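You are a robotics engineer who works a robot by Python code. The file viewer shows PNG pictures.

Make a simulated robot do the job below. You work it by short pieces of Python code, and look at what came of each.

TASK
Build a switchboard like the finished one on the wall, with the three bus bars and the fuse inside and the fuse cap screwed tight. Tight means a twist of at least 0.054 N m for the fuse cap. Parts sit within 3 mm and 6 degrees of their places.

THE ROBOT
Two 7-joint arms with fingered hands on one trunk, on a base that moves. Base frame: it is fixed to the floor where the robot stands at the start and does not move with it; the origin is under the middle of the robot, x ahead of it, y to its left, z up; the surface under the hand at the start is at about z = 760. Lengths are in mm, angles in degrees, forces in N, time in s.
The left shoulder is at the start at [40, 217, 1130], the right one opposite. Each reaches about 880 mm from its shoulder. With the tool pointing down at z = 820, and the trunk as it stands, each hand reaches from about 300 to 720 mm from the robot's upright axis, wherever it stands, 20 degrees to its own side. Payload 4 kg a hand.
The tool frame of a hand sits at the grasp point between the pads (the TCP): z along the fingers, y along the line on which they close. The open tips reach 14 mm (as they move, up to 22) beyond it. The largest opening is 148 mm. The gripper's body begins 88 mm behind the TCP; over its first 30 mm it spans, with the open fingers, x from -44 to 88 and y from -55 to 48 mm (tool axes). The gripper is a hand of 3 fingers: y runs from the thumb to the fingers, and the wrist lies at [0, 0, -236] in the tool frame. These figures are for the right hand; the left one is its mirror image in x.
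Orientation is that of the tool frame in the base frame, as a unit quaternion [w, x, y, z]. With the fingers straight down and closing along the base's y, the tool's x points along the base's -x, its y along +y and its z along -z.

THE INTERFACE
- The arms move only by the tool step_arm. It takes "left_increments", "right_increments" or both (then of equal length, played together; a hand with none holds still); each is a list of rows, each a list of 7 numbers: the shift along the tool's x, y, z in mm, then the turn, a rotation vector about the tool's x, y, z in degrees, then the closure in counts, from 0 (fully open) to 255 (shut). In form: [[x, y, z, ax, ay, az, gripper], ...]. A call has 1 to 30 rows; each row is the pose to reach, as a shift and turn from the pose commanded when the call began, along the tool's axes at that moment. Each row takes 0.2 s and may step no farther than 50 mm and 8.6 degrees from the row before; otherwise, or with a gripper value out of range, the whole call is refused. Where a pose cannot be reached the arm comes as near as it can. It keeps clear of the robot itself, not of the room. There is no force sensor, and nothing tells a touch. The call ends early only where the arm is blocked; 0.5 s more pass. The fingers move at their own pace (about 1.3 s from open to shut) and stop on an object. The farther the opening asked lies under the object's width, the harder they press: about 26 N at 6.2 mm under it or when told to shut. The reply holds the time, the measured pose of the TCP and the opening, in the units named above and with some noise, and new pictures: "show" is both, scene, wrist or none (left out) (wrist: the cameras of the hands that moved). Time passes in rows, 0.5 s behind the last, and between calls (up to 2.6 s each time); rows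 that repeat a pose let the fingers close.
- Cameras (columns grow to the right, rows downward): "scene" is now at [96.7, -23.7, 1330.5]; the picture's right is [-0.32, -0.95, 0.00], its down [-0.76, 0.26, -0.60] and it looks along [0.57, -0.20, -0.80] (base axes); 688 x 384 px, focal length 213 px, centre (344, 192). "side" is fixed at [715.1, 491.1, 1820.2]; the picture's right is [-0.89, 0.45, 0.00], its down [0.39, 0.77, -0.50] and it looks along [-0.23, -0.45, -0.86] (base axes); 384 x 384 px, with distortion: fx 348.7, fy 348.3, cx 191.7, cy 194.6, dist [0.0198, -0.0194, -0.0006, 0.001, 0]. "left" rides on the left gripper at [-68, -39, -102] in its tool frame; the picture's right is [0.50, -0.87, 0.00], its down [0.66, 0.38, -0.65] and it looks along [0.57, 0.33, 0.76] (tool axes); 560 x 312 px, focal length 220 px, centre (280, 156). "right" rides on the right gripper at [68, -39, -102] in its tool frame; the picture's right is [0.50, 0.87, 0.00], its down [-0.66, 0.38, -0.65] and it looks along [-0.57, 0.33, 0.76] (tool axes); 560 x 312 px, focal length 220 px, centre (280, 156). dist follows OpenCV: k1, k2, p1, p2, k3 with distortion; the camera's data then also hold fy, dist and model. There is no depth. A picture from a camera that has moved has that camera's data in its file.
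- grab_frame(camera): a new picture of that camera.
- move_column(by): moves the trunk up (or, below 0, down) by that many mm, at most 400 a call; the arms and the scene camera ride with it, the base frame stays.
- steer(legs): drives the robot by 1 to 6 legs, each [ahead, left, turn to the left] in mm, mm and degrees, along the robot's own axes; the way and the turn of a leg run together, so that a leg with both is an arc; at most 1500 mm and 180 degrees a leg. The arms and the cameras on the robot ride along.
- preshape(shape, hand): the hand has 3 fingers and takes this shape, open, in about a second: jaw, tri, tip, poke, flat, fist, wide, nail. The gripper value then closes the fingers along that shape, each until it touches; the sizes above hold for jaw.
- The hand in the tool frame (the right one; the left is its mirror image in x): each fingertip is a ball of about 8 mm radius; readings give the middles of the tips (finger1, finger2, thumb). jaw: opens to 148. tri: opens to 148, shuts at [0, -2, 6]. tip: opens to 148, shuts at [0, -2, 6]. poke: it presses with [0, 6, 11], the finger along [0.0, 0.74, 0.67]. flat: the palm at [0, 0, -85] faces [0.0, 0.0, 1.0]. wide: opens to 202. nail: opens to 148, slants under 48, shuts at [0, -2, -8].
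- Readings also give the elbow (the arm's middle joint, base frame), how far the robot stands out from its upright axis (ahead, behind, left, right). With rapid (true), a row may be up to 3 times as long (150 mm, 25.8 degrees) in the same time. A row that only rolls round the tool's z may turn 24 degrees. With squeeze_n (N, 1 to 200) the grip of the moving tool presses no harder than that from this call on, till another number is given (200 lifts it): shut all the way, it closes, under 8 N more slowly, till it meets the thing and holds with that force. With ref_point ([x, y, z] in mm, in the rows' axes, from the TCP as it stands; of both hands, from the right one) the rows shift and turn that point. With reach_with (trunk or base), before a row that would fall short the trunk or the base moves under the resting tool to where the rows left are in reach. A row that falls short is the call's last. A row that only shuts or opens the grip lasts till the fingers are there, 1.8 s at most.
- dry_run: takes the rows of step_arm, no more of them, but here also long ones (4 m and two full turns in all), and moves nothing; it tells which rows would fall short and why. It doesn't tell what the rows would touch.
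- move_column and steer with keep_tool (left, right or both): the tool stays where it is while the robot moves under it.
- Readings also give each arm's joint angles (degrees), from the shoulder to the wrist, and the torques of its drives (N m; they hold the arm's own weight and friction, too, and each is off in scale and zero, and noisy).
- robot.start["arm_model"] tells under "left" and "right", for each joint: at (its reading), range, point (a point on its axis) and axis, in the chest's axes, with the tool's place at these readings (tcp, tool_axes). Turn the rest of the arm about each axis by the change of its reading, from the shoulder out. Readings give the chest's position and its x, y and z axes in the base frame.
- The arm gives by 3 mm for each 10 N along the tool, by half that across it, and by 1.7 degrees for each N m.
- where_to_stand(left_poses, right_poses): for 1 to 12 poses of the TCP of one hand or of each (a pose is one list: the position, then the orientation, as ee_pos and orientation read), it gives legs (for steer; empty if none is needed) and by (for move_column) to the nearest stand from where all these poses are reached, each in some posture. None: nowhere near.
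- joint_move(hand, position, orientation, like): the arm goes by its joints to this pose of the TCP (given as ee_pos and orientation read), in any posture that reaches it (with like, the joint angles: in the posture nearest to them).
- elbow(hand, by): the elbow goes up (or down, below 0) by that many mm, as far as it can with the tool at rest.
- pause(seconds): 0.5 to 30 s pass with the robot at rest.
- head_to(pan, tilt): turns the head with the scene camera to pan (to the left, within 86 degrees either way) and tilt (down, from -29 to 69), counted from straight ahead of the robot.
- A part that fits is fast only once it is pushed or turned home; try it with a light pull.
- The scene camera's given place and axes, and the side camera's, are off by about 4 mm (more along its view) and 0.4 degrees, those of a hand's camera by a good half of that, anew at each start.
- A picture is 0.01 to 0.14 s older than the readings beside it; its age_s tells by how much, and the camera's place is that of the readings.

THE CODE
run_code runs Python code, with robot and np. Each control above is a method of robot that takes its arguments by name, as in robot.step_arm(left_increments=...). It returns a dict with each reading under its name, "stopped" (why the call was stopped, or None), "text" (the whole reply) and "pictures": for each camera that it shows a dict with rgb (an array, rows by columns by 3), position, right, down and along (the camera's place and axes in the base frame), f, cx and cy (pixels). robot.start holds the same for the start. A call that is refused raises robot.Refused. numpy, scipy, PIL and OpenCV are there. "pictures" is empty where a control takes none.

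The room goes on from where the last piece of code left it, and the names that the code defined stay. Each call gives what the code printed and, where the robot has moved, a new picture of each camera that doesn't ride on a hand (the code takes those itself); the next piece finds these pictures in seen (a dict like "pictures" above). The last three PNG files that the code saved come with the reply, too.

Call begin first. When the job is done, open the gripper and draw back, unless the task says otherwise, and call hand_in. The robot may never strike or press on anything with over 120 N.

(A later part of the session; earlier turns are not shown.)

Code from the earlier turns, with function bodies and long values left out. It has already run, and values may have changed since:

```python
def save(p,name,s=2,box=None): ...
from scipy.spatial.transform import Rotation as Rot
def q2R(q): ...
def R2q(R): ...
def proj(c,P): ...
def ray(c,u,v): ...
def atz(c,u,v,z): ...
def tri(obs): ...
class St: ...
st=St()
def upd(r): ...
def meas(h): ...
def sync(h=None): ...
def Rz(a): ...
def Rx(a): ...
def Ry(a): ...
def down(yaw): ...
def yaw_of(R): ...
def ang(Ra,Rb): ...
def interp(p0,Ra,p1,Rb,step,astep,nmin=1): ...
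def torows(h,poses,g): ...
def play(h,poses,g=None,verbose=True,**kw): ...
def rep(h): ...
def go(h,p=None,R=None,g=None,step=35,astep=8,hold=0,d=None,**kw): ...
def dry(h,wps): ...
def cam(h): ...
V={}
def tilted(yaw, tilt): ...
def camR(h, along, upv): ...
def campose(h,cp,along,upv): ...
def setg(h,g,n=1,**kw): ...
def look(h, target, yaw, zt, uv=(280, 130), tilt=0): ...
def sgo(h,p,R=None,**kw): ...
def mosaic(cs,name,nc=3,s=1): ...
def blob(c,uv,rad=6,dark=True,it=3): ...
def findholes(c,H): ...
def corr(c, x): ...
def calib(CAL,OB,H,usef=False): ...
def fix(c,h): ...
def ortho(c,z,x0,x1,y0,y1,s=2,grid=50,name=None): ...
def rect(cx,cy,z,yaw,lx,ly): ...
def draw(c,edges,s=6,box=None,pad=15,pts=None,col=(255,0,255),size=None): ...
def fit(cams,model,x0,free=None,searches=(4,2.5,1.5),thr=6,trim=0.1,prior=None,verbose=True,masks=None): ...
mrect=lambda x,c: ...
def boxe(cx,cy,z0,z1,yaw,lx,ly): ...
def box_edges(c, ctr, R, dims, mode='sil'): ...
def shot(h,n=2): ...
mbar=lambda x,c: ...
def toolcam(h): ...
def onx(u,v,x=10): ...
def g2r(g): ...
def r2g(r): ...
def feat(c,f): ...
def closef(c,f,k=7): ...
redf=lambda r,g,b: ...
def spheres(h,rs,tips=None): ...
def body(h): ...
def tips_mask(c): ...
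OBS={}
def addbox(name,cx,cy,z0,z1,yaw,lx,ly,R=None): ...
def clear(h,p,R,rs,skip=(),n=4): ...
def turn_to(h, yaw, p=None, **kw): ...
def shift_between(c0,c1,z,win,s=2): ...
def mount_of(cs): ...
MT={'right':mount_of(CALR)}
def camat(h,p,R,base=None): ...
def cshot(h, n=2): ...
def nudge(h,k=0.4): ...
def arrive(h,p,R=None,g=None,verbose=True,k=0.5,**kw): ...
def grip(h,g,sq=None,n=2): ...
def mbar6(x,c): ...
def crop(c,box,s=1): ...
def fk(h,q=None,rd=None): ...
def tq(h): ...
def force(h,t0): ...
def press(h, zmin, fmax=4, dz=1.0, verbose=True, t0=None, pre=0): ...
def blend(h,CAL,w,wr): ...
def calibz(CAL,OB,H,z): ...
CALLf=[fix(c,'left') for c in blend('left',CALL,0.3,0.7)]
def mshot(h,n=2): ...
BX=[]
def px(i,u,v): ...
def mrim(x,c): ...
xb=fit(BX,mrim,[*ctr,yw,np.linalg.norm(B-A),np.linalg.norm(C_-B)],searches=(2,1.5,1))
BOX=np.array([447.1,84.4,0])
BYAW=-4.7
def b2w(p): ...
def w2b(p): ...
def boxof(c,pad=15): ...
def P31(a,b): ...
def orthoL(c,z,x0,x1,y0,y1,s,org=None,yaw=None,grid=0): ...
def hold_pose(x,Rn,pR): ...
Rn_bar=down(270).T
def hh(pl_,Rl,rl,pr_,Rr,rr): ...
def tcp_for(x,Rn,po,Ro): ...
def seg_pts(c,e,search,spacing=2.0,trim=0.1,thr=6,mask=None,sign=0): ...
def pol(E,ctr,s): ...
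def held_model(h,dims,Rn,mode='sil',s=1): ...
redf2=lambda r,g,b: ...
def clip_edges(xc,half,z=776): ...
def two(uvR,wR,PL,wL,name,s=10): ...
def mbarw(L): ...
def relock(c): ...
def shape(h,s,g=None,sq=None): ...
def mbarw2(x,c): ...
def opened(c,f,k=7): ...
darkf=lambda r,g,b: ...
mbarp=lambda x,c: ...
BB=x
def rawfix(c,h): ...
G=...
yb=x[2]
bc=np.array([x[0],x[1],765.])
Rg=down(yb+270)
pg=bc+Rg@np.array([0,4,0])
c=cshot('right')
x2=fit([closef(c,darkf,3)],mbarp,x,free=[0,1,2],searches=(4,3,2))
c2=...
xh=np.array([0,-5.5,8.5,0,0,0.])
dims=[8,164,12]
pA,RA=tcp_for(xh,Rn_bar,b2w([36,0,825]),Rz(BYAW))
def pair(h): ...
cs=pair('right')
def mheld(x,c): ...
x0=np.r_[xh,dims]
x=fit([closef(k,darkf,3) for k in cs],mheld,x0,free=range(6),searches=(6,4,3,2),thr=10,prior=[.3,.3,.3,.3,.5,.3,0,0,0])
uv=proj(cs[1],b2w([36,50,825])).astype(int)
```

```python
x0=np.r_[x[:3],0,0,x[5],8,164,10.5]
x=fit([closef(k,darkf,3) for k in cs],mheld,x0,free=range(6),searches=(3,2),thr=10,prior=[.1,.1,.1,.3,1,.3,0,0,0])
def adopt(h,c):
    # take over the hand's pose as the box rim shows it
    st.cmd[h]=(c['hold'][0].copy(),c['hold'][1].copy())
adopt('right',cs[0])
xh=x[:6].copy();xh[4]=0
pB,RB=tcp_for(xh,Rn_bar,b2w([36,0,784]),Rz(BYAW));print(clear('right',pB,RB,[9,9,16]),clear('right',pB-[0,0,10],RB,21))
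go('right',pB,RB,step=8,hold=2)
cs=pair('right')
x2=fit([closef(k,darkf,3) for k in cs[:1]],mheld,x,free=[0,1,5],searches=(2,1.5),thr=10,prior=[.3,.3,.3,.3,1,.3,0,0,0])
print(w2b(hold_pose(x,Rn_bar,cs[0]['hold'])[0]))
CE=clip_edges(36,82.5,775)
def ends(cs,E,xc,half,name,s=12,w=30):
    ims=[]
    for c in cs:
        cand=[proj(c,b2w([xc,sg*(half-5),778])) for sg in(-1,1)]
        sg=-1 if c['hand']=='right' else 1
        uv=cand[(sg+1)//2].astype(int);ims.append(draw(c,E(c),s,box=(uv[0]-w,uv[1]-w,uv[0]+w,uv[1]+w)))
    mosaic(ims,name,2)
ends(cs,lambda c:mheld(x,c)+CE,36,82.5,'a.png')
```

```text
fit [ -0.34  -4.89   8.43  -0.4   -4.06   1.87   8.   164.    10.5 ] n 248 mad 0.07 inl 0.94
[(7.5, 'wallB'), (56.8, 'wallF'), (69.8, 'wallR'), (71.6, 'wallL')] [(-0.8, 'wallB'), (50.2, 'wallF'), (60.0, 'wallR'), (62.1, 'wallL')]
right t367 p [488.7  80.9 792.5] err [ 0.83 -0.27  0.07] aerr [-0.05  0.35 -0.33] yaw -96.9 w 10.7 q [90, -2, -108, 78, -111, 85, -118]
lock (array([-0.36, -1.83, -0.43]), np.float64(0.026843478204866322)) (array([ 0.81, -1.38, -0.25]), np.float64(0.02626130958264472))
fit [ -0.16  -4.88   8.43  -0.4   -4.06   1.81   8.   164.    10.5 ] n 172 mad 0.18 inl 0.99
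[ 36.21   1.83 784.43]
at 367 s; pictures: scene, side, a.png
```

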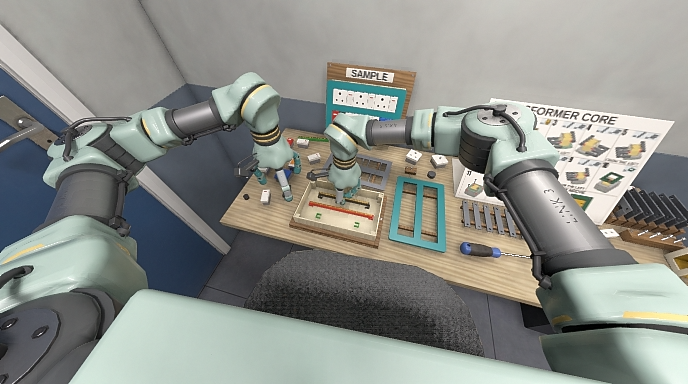

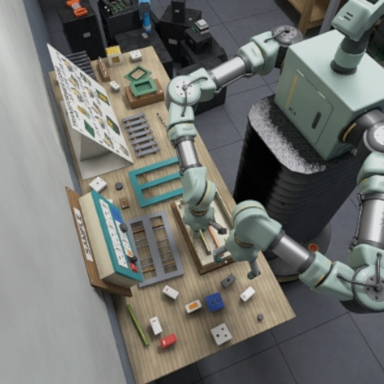

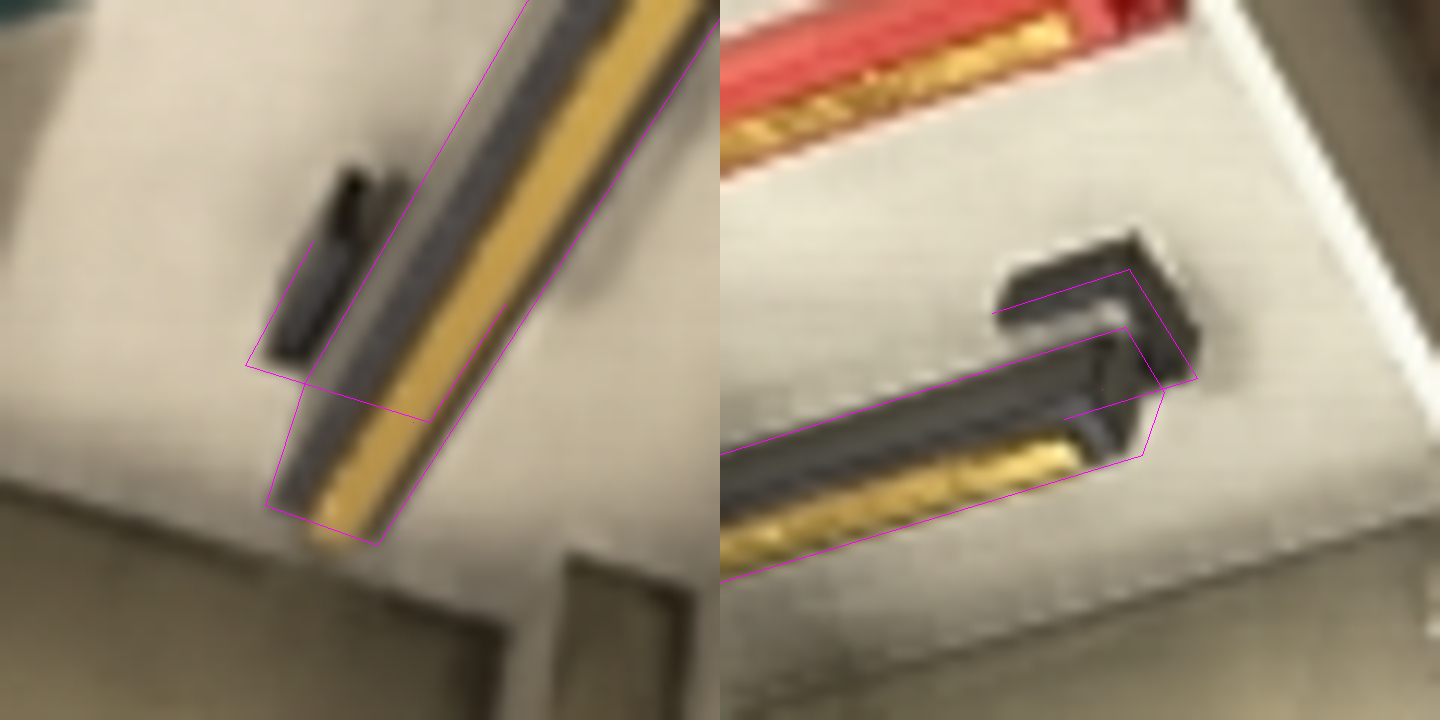

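```python
press('right',780,3)
cs=pair('right');print(st.last['right_fingertips'])
ends(cs,lambda c:CE,36,82.5,'a.png')
```

```text
cmd z, read z, fk z, F
 [[790.4 790.6 793.   -0.1   0.1  -0.5]
 [789.4 790.5 793.   -0.   -0.   -0.4]
 [788.4 788.3 791.1  -0.2   0.   -0.3]
 [787.4 788.2 790.4  -0.2  -0.1   0.4]
 [786.4 785.7 789.   -0.    0.2  -0.4]
 [785.4 786.1 788.4   0.1  -0.1  -0.3]
 [784.4 784.2 787.   -0.1  -0.   -0.2]
 [783.4 783.7 786.3  -0.3  -0.2   1.6]
 [782.4 782.2 786.6  -0.2  -0.4   2.7]
 [781.4 782.1 786.7  -1.   -1.3   5.2]]
lock (array([-0.05,  0.2 , -2.01]), np.float64(-0.673598686697205)) (array([-1.39, -0.1 ,  2.03]), np.float64(0.07079140100538428))
[[6.1, 4.9, 5.5], [-8.1, 6.0, 4.2], [0.4, -15.0, 4.8]]
at 372 s; pictures: scene, side, a.png
```

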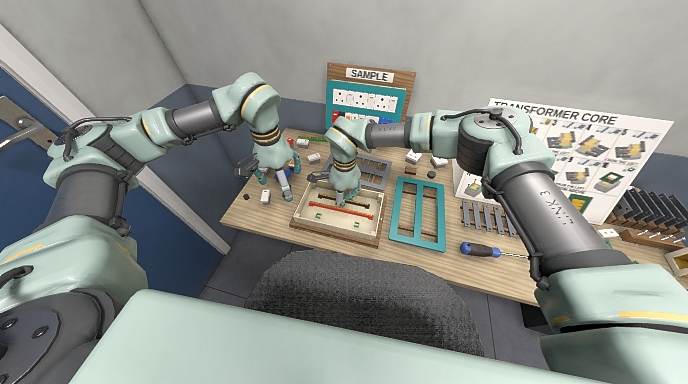

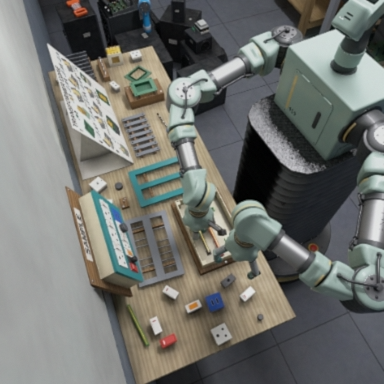

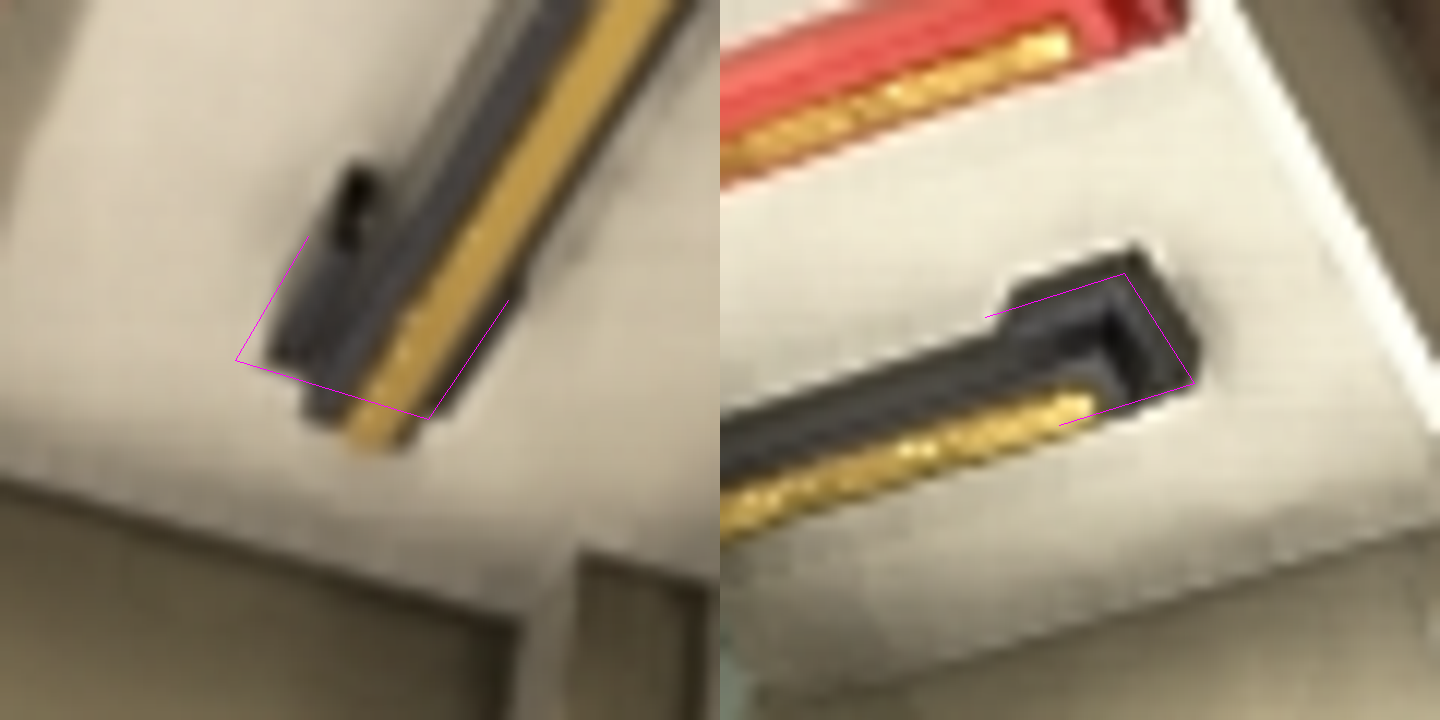

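```python
p=st.cmd['right'][0].copy();p[2]=784.5;go('right',p,verbose=False)
go('right',p+Rz(BYAW)@[-2.5,0,0],g=r2g(24),hold=3);print(st.last['right_fingertips'])
go('right',d=[0,0,25],step=8,verbose=False)
go('left',[450,330,900],verbose=False)
grip('right',255,200)
def push(h,P,ztop,F,R=None,dz=1.5,up=8,verbose=False,maxd=22):
    # shut tips; ztop: TCP height at which the touch is expected
    go(h,[P[0],P[1],ztop+up],R,verbose=False)
    go(h,[P[0],P[1],ztop+4],step=6,verbose=False)
    L=press(h,ztop-maxd,F,dz=dz,verbose=verbose)
    print('push',w2b(P)[:2].round(),'read z',L[:,1].round(1).tolist(),'F',L[:,5].round().tolist())
    go(h,[P[0],P[1],ztop+up],step=8,verbose=False);return L
Rp=down(270+BYAW)
for xl,yl in((36,0),(36,-68),(36,68),(0,85)):
    push('right',b2w([xl,yl,0]),800,22,Rp,dz=2)
rep('right')
```

```text
right t373 p [486.1  80.9 784. ] err [ 0.73 -0.48 -0.5 ] aerr [ 0.02  0.26 -0.24] yaw -96.8 w 32.2 q [89, -2, -109, 78, -111, 84, -117]
[[20.8, 11.2, 5.5], [-20.2, 11.7, 4.1], [0.1, -24.3, 5.7]]
right grip 255 w 0.0 tips [[5.1, 2.9, 5.8], [-5.7, 3.3, 5.7], [0.5, -6.3, 5.2]]
push [36.  0.] read z [800.2, 800.1, 799.9, 799.8, 799.6, 799.5, 799.4, 798.9] F [0.0, 4.0, 8.0, 12.0, 16.0, 19.0, 22.0, 26.0]
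push [ 36. -68.] read z [799.9, 799.6, 799.4, 799.2, 799.1, 799.0, 798.9] F [0.0, 3.0, 8.0, 12.0, 14.0, 18.0, 22.0]
push [36. 68.] read z [799.8, 799.6, 799.4, 799.4, 799.3, 799.3, 799.2] F [0.0, 4.0, 9.0, 10.0, 15.0, 21.0, 23.0]
push [ 0. 85.] read z [799.1, 798.9, 798.8, 798.7, 798.6, 799.4, 799.3] F [1.0, 5.0, 9.0, 14.0, 18.0, 20.0, 25.0]
right t403 p [454.9 168.3 807.9] err [ 0.84 -0.81 -0.1 ] aerr [-0.24  0.09 -0.41] yaw -95.1 w 0.0 q [90, -15, -107, 68, -110, 89, -118]
at 403 s; pictures: scene, side
```

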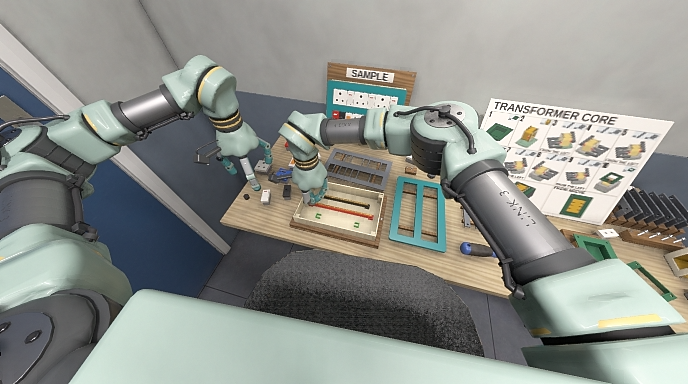

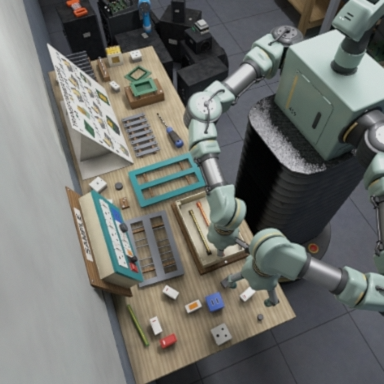

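```python
go('right',b2w([4,0,812]),Rp,verbose=False)
grip('right',r2g(23),4)
go('right',b2w([4,0,785]),step=8,hold=1)
grip('right',255,4,n=3)
c1=cshot('right');t0=tq('right')
for k in range(5):
    go('right',d=[0,0,0.8],verbose=False);print(st.cmd['right'][0][2],meas('right')[0][2],force('right',t0),st.last['right_fingertips'])
c2=cshot('right')
mosaic([crop(k,(200,140,320,240)) for k in(c1,c2)],'a.png',2,6)
go('right',b2w([4,0,785]),verbose=False)
grip('right',r2g(24),n=3)
go('right',b2w([4,0,815]),step=10,verbose=False)
```

```text
right grip 203.3108108108108 w 30.1 tips [[20.2, 11.4, 5.5], [-19.8, 10.9, 6.1], [0.3, -22.0, 6.1]]
right t406 p [453.   83.5 784.1] err [ 1.91 -0.57 -0.9 ] aerr [-0.16  0.17 -0.41] yaw -95.1 w 30.0 q [90, -2, -109, 86, -113, 84, -112]
right grip 255 w 10.0 tips [[8.2, 5.3, 5.0], [-5.5, 5.0, 6.1], [0.5, -15.2, 5.8]]
785.8 784.1 [ 0.19  0.54 -1.48] [[8.2, 5.3, 5.0], [-5.5, 5.0, 6.1], [0.5, -15.2, 5.8]]
786.5999999999999 785.1 [-0.22  0.56 -2.98] [[8.2, 5.3, 5.0], [-5.5, 5.0, 6.1], [0.5, -15.2, 5.8]]
787.3999999999999 784.9 [ 0.31  0.64 -4.08] [[8.2, 5.3, 5.0], [-5.5, 5.0, 6.1], [0.5, -15.2, 5.8]]
788.1999999999998 785.0 [ 0.55  0.54 -4.53] [[8.2, 5.3, 5.0], [-5.5, 5.0, 6.1], [0.5, -15.2, 5.8]]
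788.9999999999998 787.0 [ 0.33  0.13 -4.04] [[8.2, 5.3, 5.0], [-5.5, 5.0, 6.1], [-0.2, -16.0, 6.0]]
right grip 199.86486486486487 w 31.4 tips [[21.2, 11.8, 6.4], [-20.7, 12.4, 5.5], [0.2, -24.0, 6.3]]
at 413 s; pictures: scene, side, a.png
```

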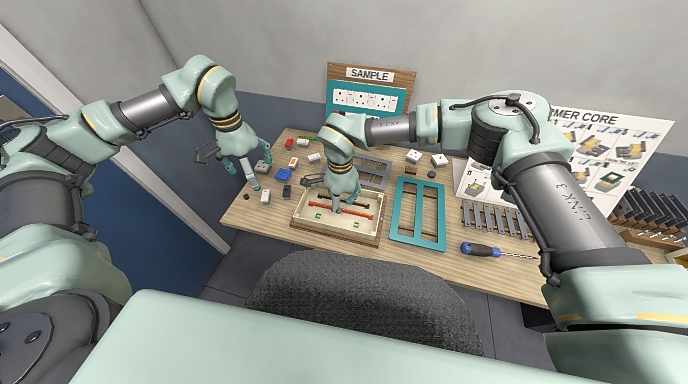

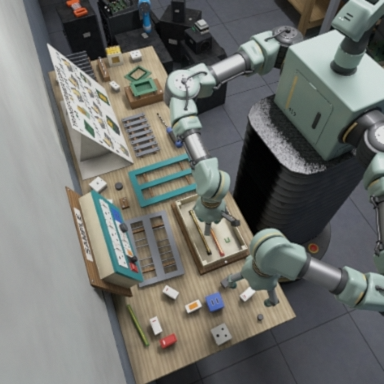

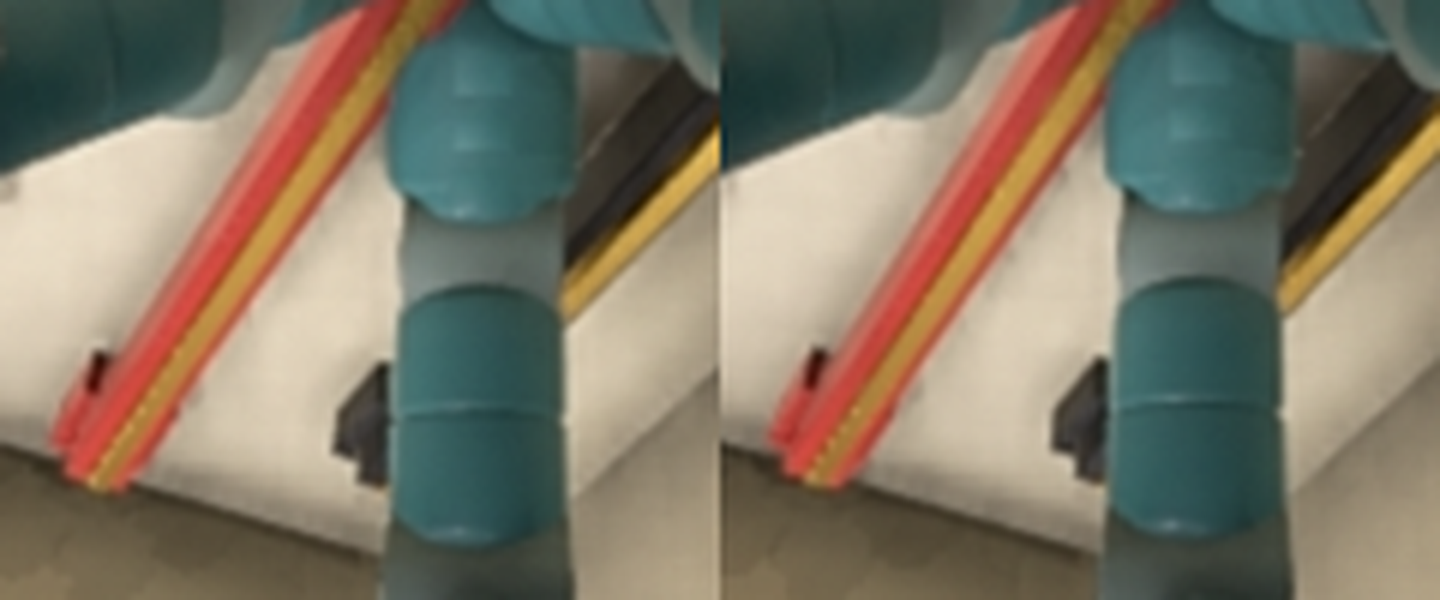

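```python
def rnow(h): return [max(8,np.linalg.norm(t[:2])) for t in st.last[h+'_fingertips']]
_go=go
def go(h,p=None,R=None,g=None,d=None,**kw):
    p0,Ra=st.cmd[h];pt=(p0.copy() if p is None else np.array(p,float))+(0 if d is None else np.array(d,float));Rt=Ra if R is None else R
    if np.linalg.norm(pt-p0)>10 or ang(Ra,Rt)>5:
        o='left' if h=='right' else 'right';po,Ro=meas(o);rr=rnow(h) if g is None else [max(a,g2r(g)) for a in rnow(h)]
        def dist(pp,RR): return hh(pp,RR,rr,po,Ro,rnow(o)) if h=='left' else hh(po,Ro,rnow(o),pp,RR,rr)
        d0=dist(p0,Ra);dm=min(dist(pp,RR) for pp,RR in interp(p0,Ra,pt,Rt,20,10))
        if dm<10 and dm<d0-0.5: raise RuntimeError('hands would come within %.0f mm'%dm)
    return _go(h,pt,Rt,g,**kw)
go('right',b2w([4,-60,880]),verbose=False)
go('right',[430,-150,920],verbose=False)
grip('left',0)
out=[]
for p,y in(([600,300,900],200),([640,300,880],170),([620,330,880],140)):
    if sgo('left',p,down(y),hold=3) is None: continue
    nudge('left',0.3);out.append(mshot('left'))
GB=out
mosaic(out,'a.png',2,1.5)
```

```text
left grip 0 w 147.7 tips [[-71.1, 41.8, 6.1], [71.1, 41.5, 6.6], [-0.5, -82.0, 5.6]]
left t420 p [601.3 301.  899.1] err [ 1.3  1.  -0.9] aerr [-0.07 -0.25  0.04] yaw -160.0 w 147.7 q [85, 39, -77, 71, -139, 121, 100]
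left t421 p [640.4 299.2 880.5] err [ 0.4 -0.8  0.5] aerr [-0.23  0.02 -0.21] yaw 169.8 w 147.7 q [87, 31, -82, 55, -133, 114, 65]
left t422 p [620.1 330.6 880. ] err [0.1 0.6 0. ] aerr [-0.15 -0.07  0.12] yaw 140.1 w 147.7 q [88, 38, -86, 62, -128, 111, 38]
at 423 s; pictures: scene, side, a.png
```

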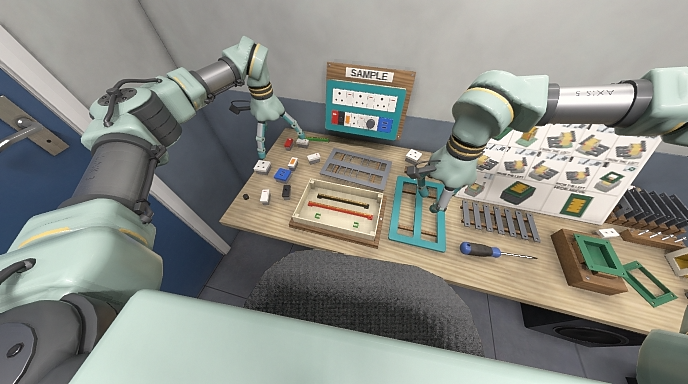

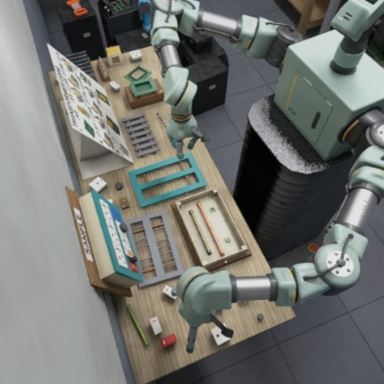

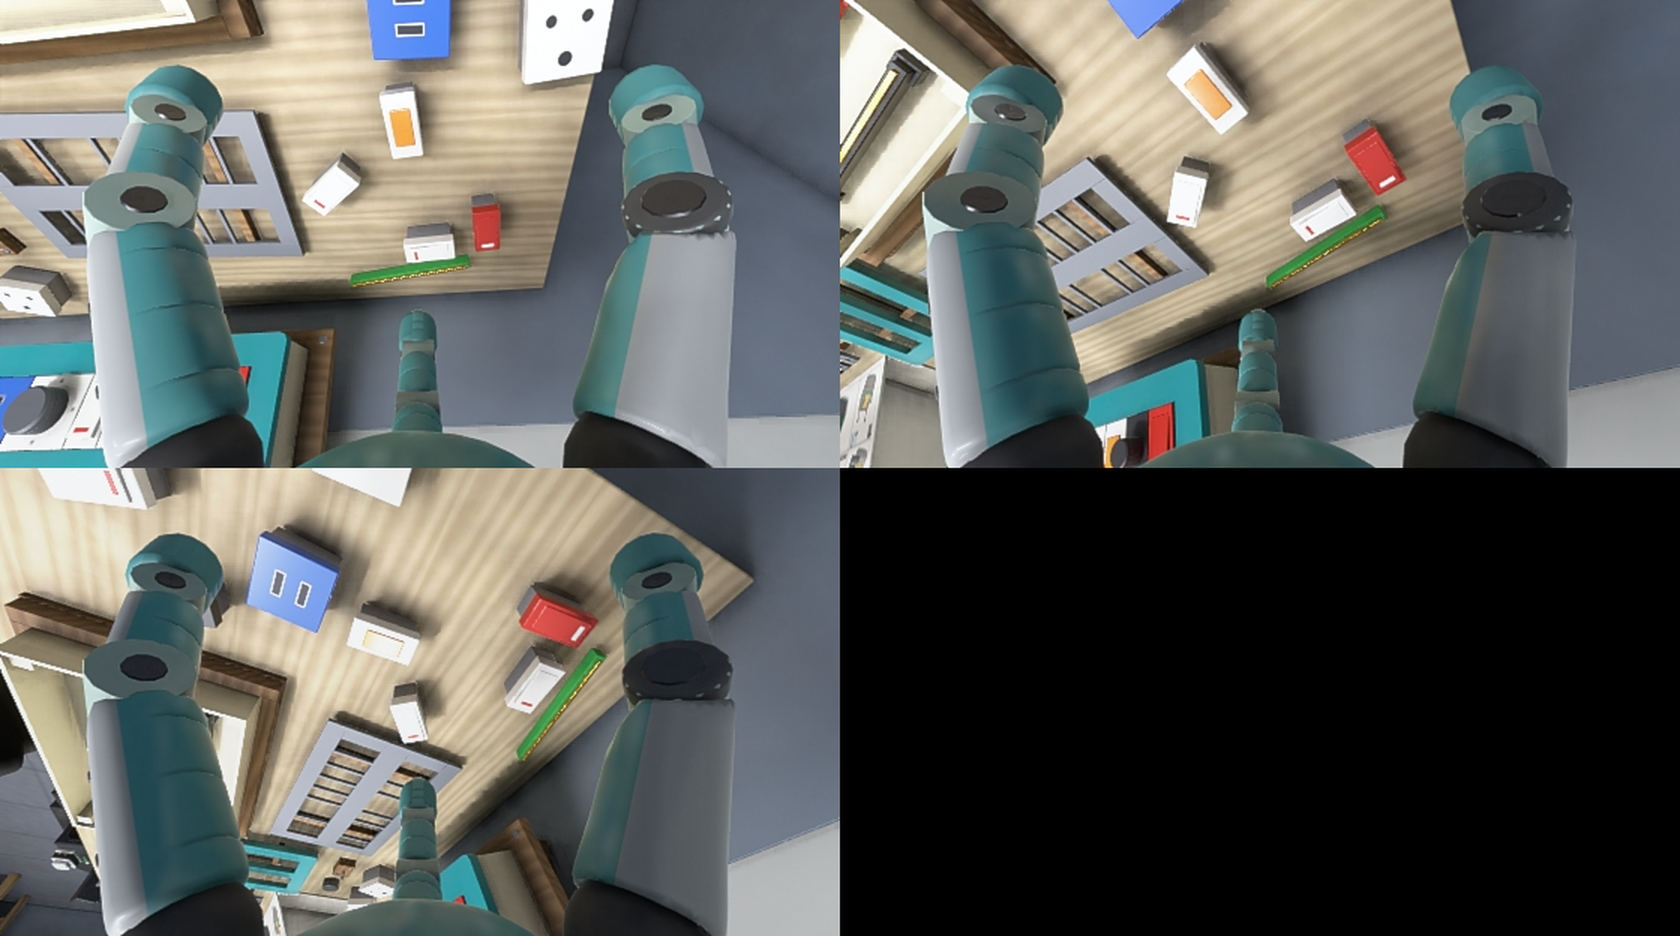

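```python
def mmod(w,h=9,ztop=789.):
    def m(x,c):
        z=x[3] if len(x)>3 else ztop
        return box_edges(c,[x[0],x[1],z-h/2],Rz(x[2]),[44.5,w,h],'top')
    return m
def mtop(w,ztop=789.):
    return lambda x,c:rect(x[0],x[1],x[3] if len(x)>3 else ztop,x[2],44.5,w)
MOD={'red':[713,339,0,22],'swA':[728,288,-90,22],'swB':[651,223,-57,22],'ind':[609,288,0,22],'sockL':[574,390,0,44.5],'usb':[548,305,85,44.5],'fuseh':[483,269,12,22],'swC':[452,329,15,22]}
ims=[]
views=CALLf+GB
for k,v in MOD.items():
    x=fit(views,mtop(v[3]),v[:3],searches=(5,3,2,1.5),verbose=False);print(k,x,fit.n,'%.2f %.2f'%(fit.mad,fit.inl));MOD[k]=[*x,v[3]]
    vis=[(np.linalg.norm(proj(c,[x[0],x[1],789])-[280,80]),i) for i,c in enumerate(views)];vis.sort()
    for _,i in vis[:2]: ims.append(draw(views[i],mtop(v[3])(x,0),3,size=(90,90)))
mosaic(ims,'a.png',6)
def g3(i,u,v): return (GB[i],(u-840*(i%2))/1.5,(v-468*(i//2))/1.5)
print('table corner',tri([g3(0,543,288),g3(2,753,580)]))
print('board low left',tri([g3(0,334,329),g3(2,524,819)]),'screw',tri([g3(0,323,339),g3(2,516,829)]))
print('bar ends',tri([g3(0,351,284),g3(1,1269,287),g3(2,520,758)]),tri([g3(0,469,264),g3(1,1385,214),g3(2,604,656)]))
print('wall stripe',atz(GB[0],500/1.5,421/1.5,900),ray(GB[0],500/1.5,421/1.5),GB[0]['position'],ray(GB[1],(1600-840)/1.5,381/1.5),GB[1]['position'])
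```

```text
red [709.12 339.58  -1.3 ] 461 0.36 0.72
swA [728.35 287.75 -92.02] 503 0.35 0.84
swB [651.2  222.47 -57.13] 284 0.21 0.94
ind [610.13 288.    -1.71] 642 0.26 0.96
sockL [574.66 389.51  -0.24] 1084 0.30 0.83
usb [548.64 304.51  82.36] 1029 0.51 0.64
fuseh [482.39 267.71  10.92] 402 0.33 0.85
swC [451.24 327.66  13.15] 456 0.26 0.85
table corner (array([837.71, 403.18, 756.26]), [[0.0, -0.1], [0.1, 0.2]])
board low left (array([762.85, 195.44, 836.15]), [[-0.2, 0.9], [-0.5, -0.9]]) screw (array([757.39, 190.05, 845.88]), [[0.2, -1.0], [0.5, 1.0]])
bar ends (array([778.22, 195.48, 769.65]), [[0.0, -0.1], [-0.2, -0.9], [0.6, 0.8]]) (array([774.71, 322.43, 765.26]), [[0.1, 0.3], [-0.0, 0.7], [-0.6, -0.9]])
wall stripe [816.   328.85 900.  ] [ 0.94  0.04 -0.32] [ 523.4   315.43 1000.62] [ 0.95  0.1  -0.31] [581.16 351.37 981.51]
at 423 s; pictures: a.png
```

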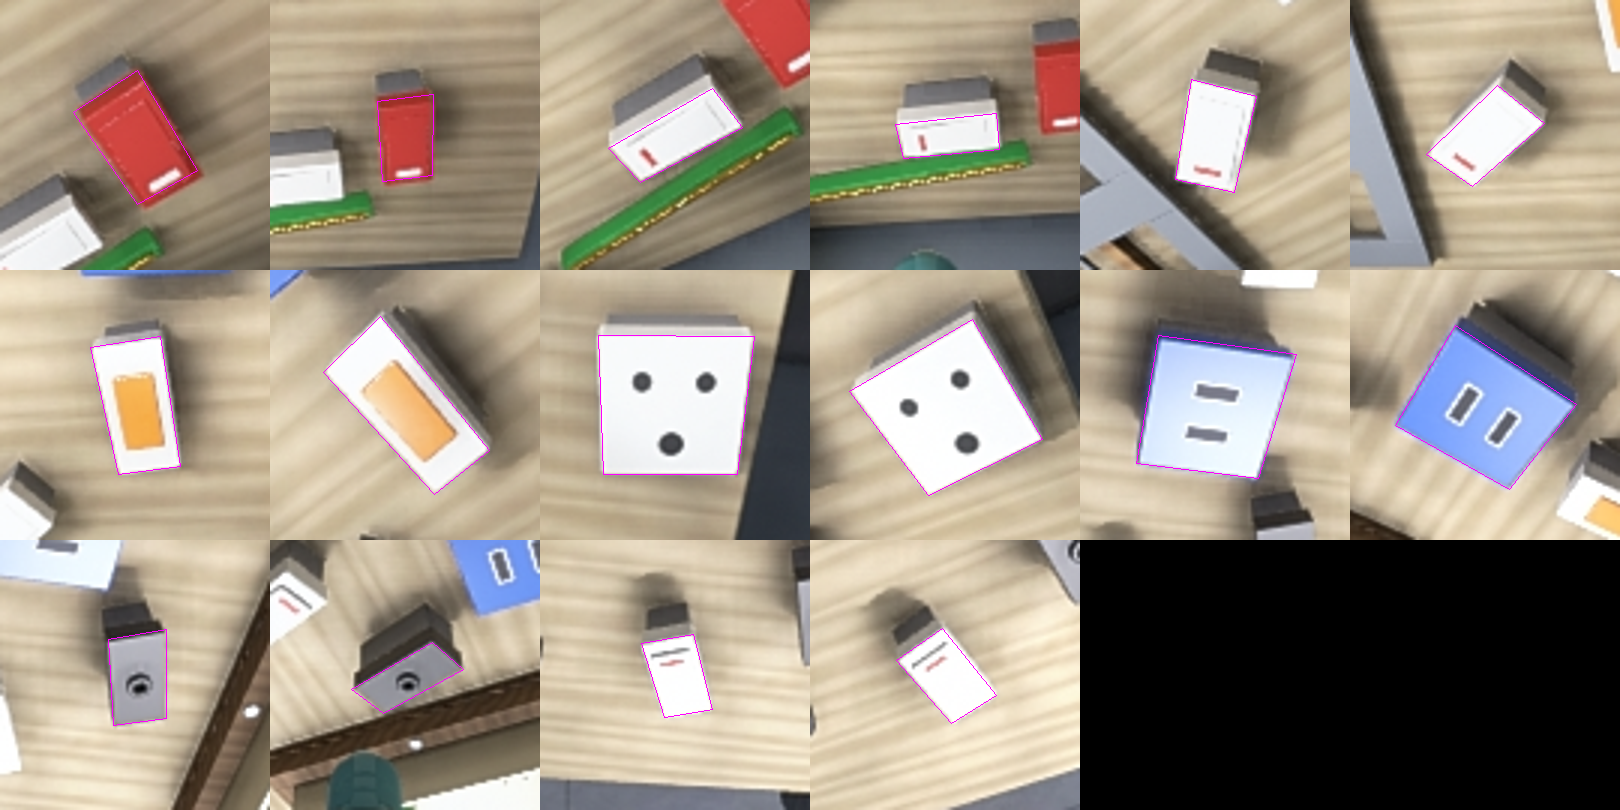

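```python
MOD['usb'][2]-=90
def setmod(k):
    v=MOD[k];addbox(k,v[0],v[1],760,791,v[2],44.5,v[3])
for k in MOD: setmod(k)
addbox('cap',450,399,760,776,0,20,20)
addbox('wall',821+50,260-4,0,2000,-4.7,100,4000)
Rs=Rz(-4.7)@Ry(18.5)
OBS['sample']=(np.array([711.2,185.2,876.3])+Rs@np.array([30,-121,76]),Rs,np.array([34,122,78.]))
OBS['sboard']=(np.array([763,195.4,836])+Rs@np.array([6,-132,115]),Rs,np.array([8,134,120.]))
addbox('boxframe',*BOX[:2],760,775,BYAW,180,270)
def mod_grasp(v,end,finger,yoff=8.0,zb=785.0):
    # end=+1: the end finger is on the mark's end; finger 0 thumb, 1, 2: which one takes the end
    yaw=v[2]+(90 if end>0 else 270)
    dirn=Rz(yaw)@np.array([0,1,0.])
    p=np.array([v[0],v[1],zb+6])-dirn*yoff
    return p,yaw+120*finger
p,yw=mod_grasp(MOD['swC'],1,0);R=down(yw);print(p,yw,clear('left',p,R,29,skip=['swC']))
go('left',[560,330,890],down(yw),verbose=False)
arrive('left',p+[0,0,35],R,g=r2g(29))
c=cshot('left');x=fit([c],mtop(22),MOD['swC'][:3],searches=(4,2,1.5))
draw(c,mtop(22)(x,0),2.5,box=(0,0,560,312)).save('a.png')
```

```text
[459.03 329.48 791.  ] 103.14681486399026 [(14.9, 'fuseh'), (26.2, 'usb'), (30.5, 'cap'), (49.0, 'sockL')]
left t426 p [459.1 330.  825.3] err [ 0.07  0.52 -0.7 ] aerr [-0.14 -0.18 -0.16] yaw 103.0 w 39.2 q [81, 60, -88, 108, -129, 103, 29]
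fit [450.52 327.06  13.1 ] n 61 mad 0.20 inl 0.97
at 426 s; pictures: scene, side, a.png
```

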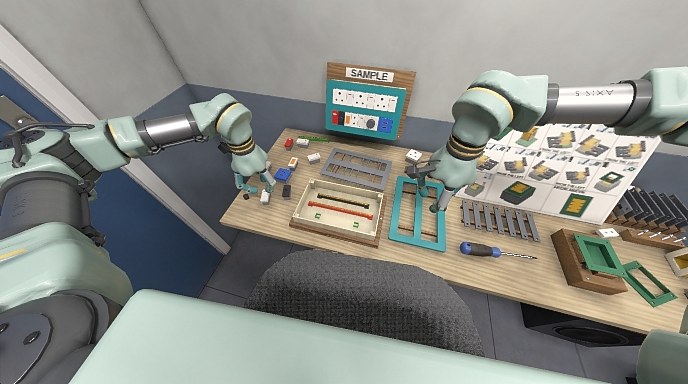

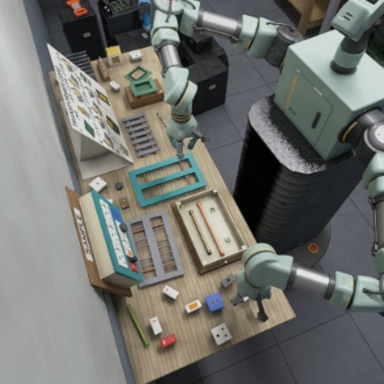

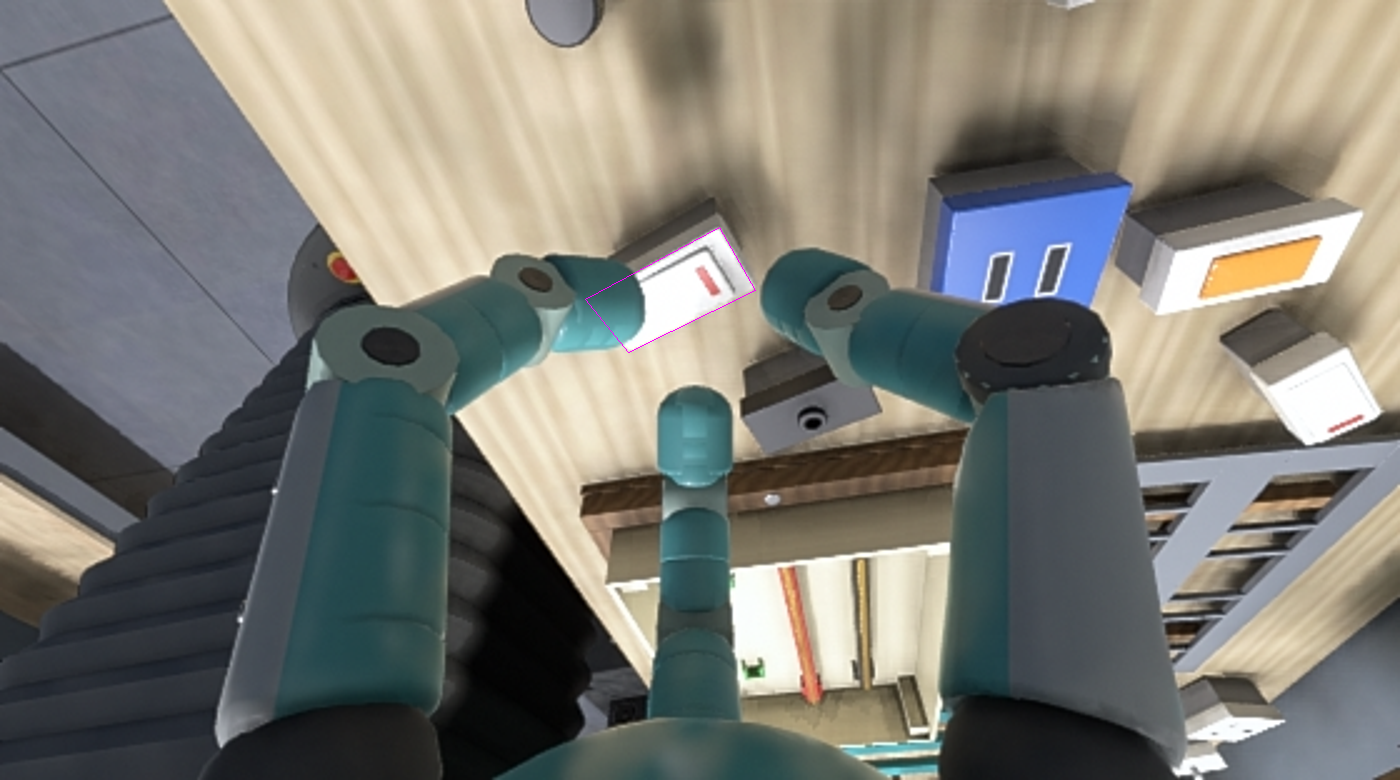

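```python
p,yw=mod_grasp(x,1,0)
go('left',p+[0,0,10],down(yw),verbose=False)
go('left',p,step=6,hold=1)
c0=cshot('left')
grip('left',255,6,n=4);c1=cshot('left')
go('left',d=[0,0,15],step=6,hold=2,verbose=False);print(st.last['left_fingertips']);c2=cshot('left')
upd(robot.pause(seconds=4));print(st.last['left_fingertips']);c3=cshot('left')
mosaic([crop(k,(200,80,360,220)) for k in(c0,c1,c2,c3)],'a.png',2,4.5)
```

```text
left t428 p [458.4 329.6 790.6] err [ 0.09  0.73 -0.4 ] aerr [-0.14 -0.18 -0.12] yaw 103.0 w 40.1 q [76, 59, -89, 107, -130, 98, 31]
left grip 255 w 23.0 tips [[-16.9, 9.8, 6.7], [17.1, 9.5, 6.1], [0.1, -18.3, 5.0]]
[[-16.9, 9.8, 6.7], [17.1, 9.5, 6.1], [0.1, -18.3, 5.0]]
[[-17.7, 9.6, 5.8], [17.5, 9.1, 5.0], [0.1, -18.3, 5.0]]
at 434 s; pictures: scene, side, a.png
```

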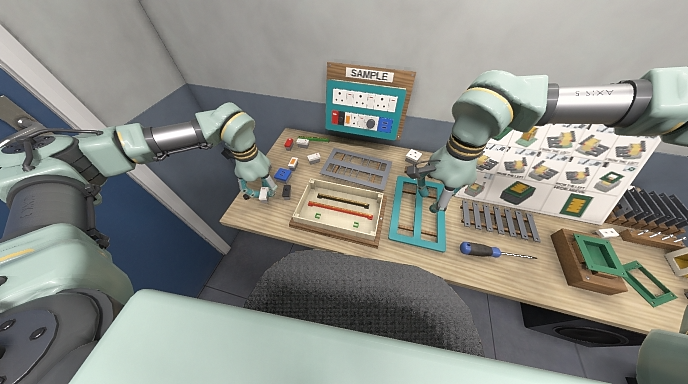

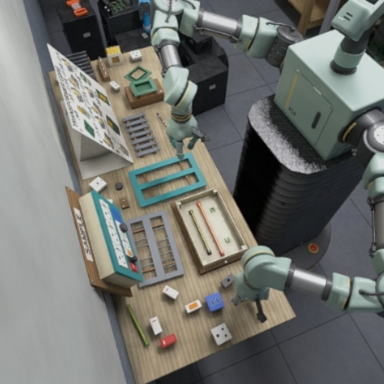

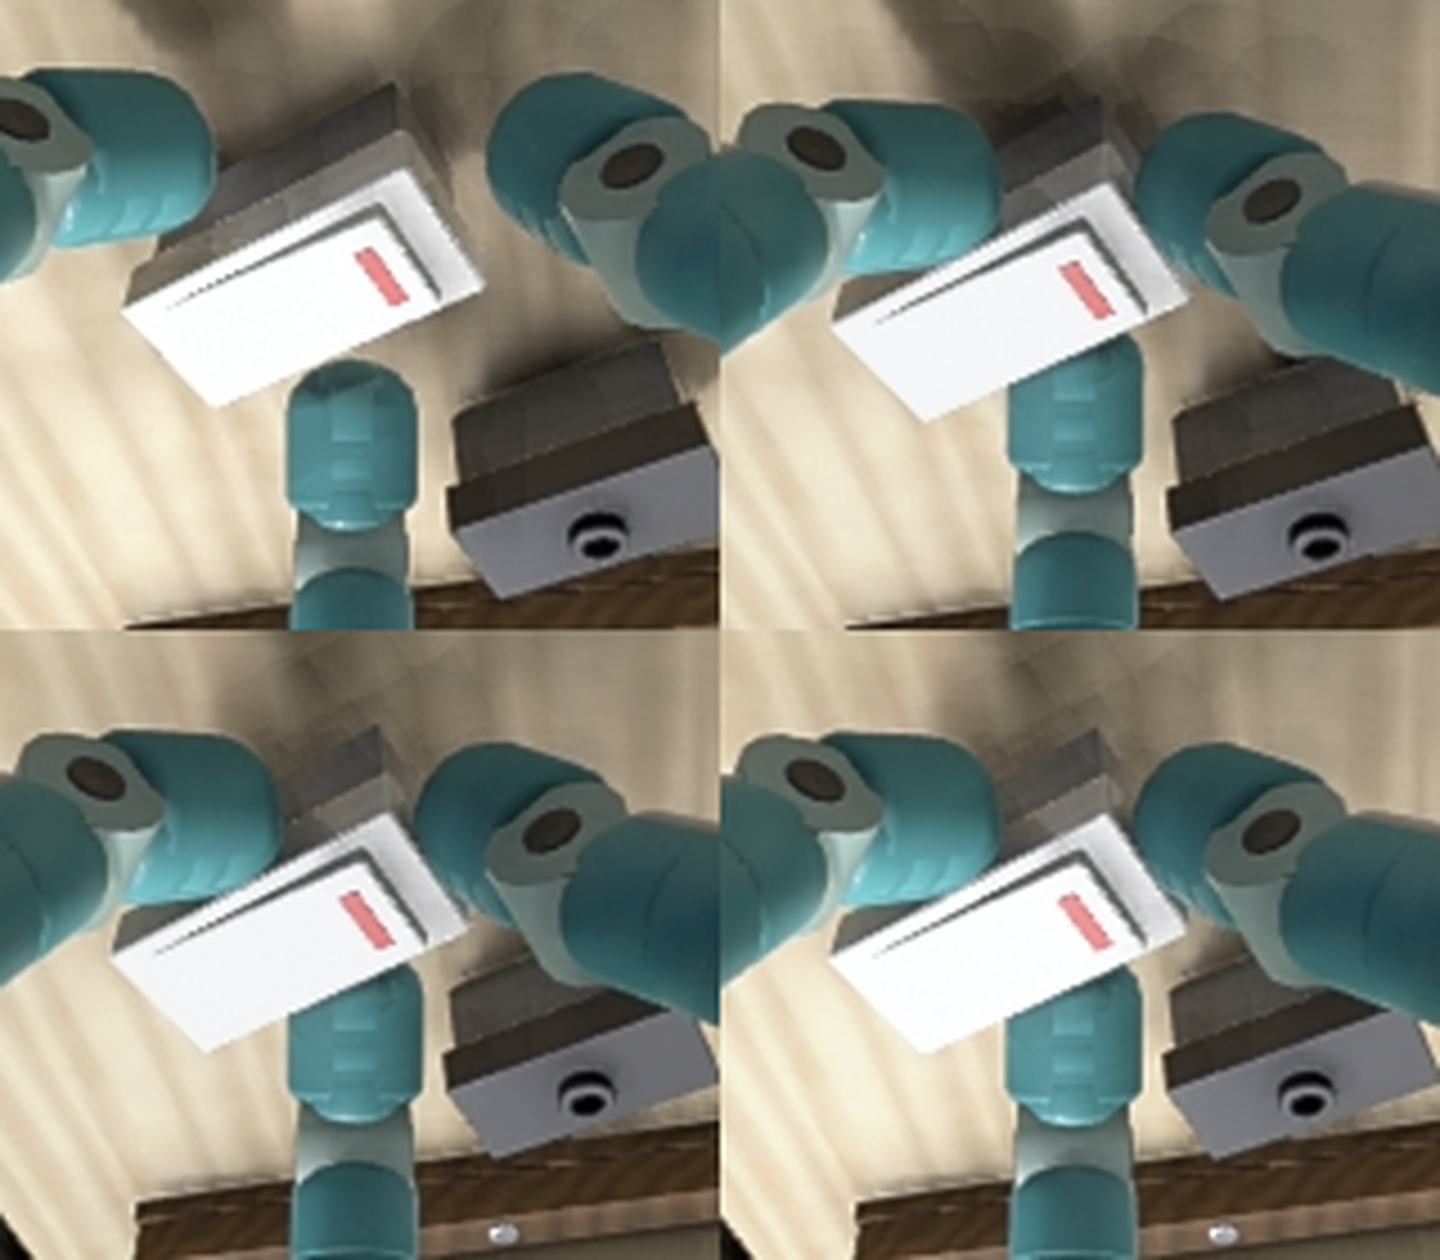

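```python
def vis_edges(c,ctr,R,dims,which):
    # which: 'flange' all visible edges; 'body' outline of the lower body only
    if which=='flange': return box_edges(c,ctr,R,dims,'vis')
def mod_edges(c,top,R,w,bl=40,bw=None,body=True):
    # top: centre of the top face
    bw=w-4.5 if bw is None else bw
    E=box_edges(c,top-R[:,2]*4.5,R,[44.5,w,9],'vis')
    if body:
        cp=c.get('_p0',c['position']);cl=R.T@(cp-top);F=[]
        for e in box_edges(c,top-R[:,2]*19,R,[bl,bw,20],'vis'):
            a,b=R.T@(e[0]-top),R.T@(e[1]-top)
            def hidden(q):
                t=(-9-q[2])/(cl[2]-q[2]);s=q+t*(cl-q);return abs(s[0])<22.6 and abs(s[1])<w/2+.3
            if a[2]>-10 and b[2]>-10: F.append((e[0],e[0]+1e-6));continue
            if abs(a[2]-b[2])>1: # upright edge: keep its lower half
                lo,hi=(e[0],e[1]) if a[2]<b[2] else (e[1],e[0]);mid=lo+(hi-lo)*0.5
                F.append((lo,mid) if not hidden(R.T@(mid-top)) else (lo,lo+1e-6))
            else: F.append(e if not hidden((a+b)/2) else (e[0],e[0]+1e-6))
        E=E+F
    return E
mm=lambda x,c:mod_edges(c,np.array([x[0],x[1],x[3]]),Rz(x[2]),x[6],x[4],x[5])
xx=fit([c0],mm,[*x,789,40,18,22],free=[0,1,2,3,4,5],searches=(3,2,1.5),thr=4)
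ims=[draw(c0,mm(xx,c0),8,box=(215,90,325,180),pts=fit.pts[0])]
def mheldmod(w,Rn,bl=40,bw=None):
    def m(x,c):
        p,R=c['hold'];return mod_edges(c,p+R@x[:3],R@Rn@Rot.from_rotvec(np.radians(x[3:6])).as_matrix(),w,bl,bw)
    return m
c3['hold']=c3['tcp'];Rn=down(90).T
mh=mheldmod(22,Rn,xx[4],xx[5]);xh=fit([c3],mh,[0,10,2,0,0,0],searches=(4,3,2,1.5),thr=4)
ims.append(draw(c3,mh(xh,c3),8,box=(215,90,325,180),pts=fit.pts[0]));mosaic(ims,'a.png',2)
go('left',d=[0,0,-12],step=6,verbose=False)
press('left',786,2)
```

```text
fit [450.56 326.66  13.53 787.88  35.97  17.4   22.  ] n 158 mad 0.24 inl 0.95
fit [-0.98  9.61 -1.23 -1.09 -3.16  1.78] n 57 mad 0.16 inl 0.93
cmd z, read z, fk z, F
 [[792.  793.5 795.3   0.1   0.   -0.2]
 [791.  792.  794.6  -0.1  -0.1  -0. ]
 [790.  789.3 793.    0.1   0.2   0.2]
 [789.  790.3 793.   -0.   -0.    0.9]
 [788.  790.3 791.7   0.6   0.    1.8]
 [787.  789.9 791.8   0.1  -0.3   4.8]]
at 439 s; pictures: scene, side, a.png
```

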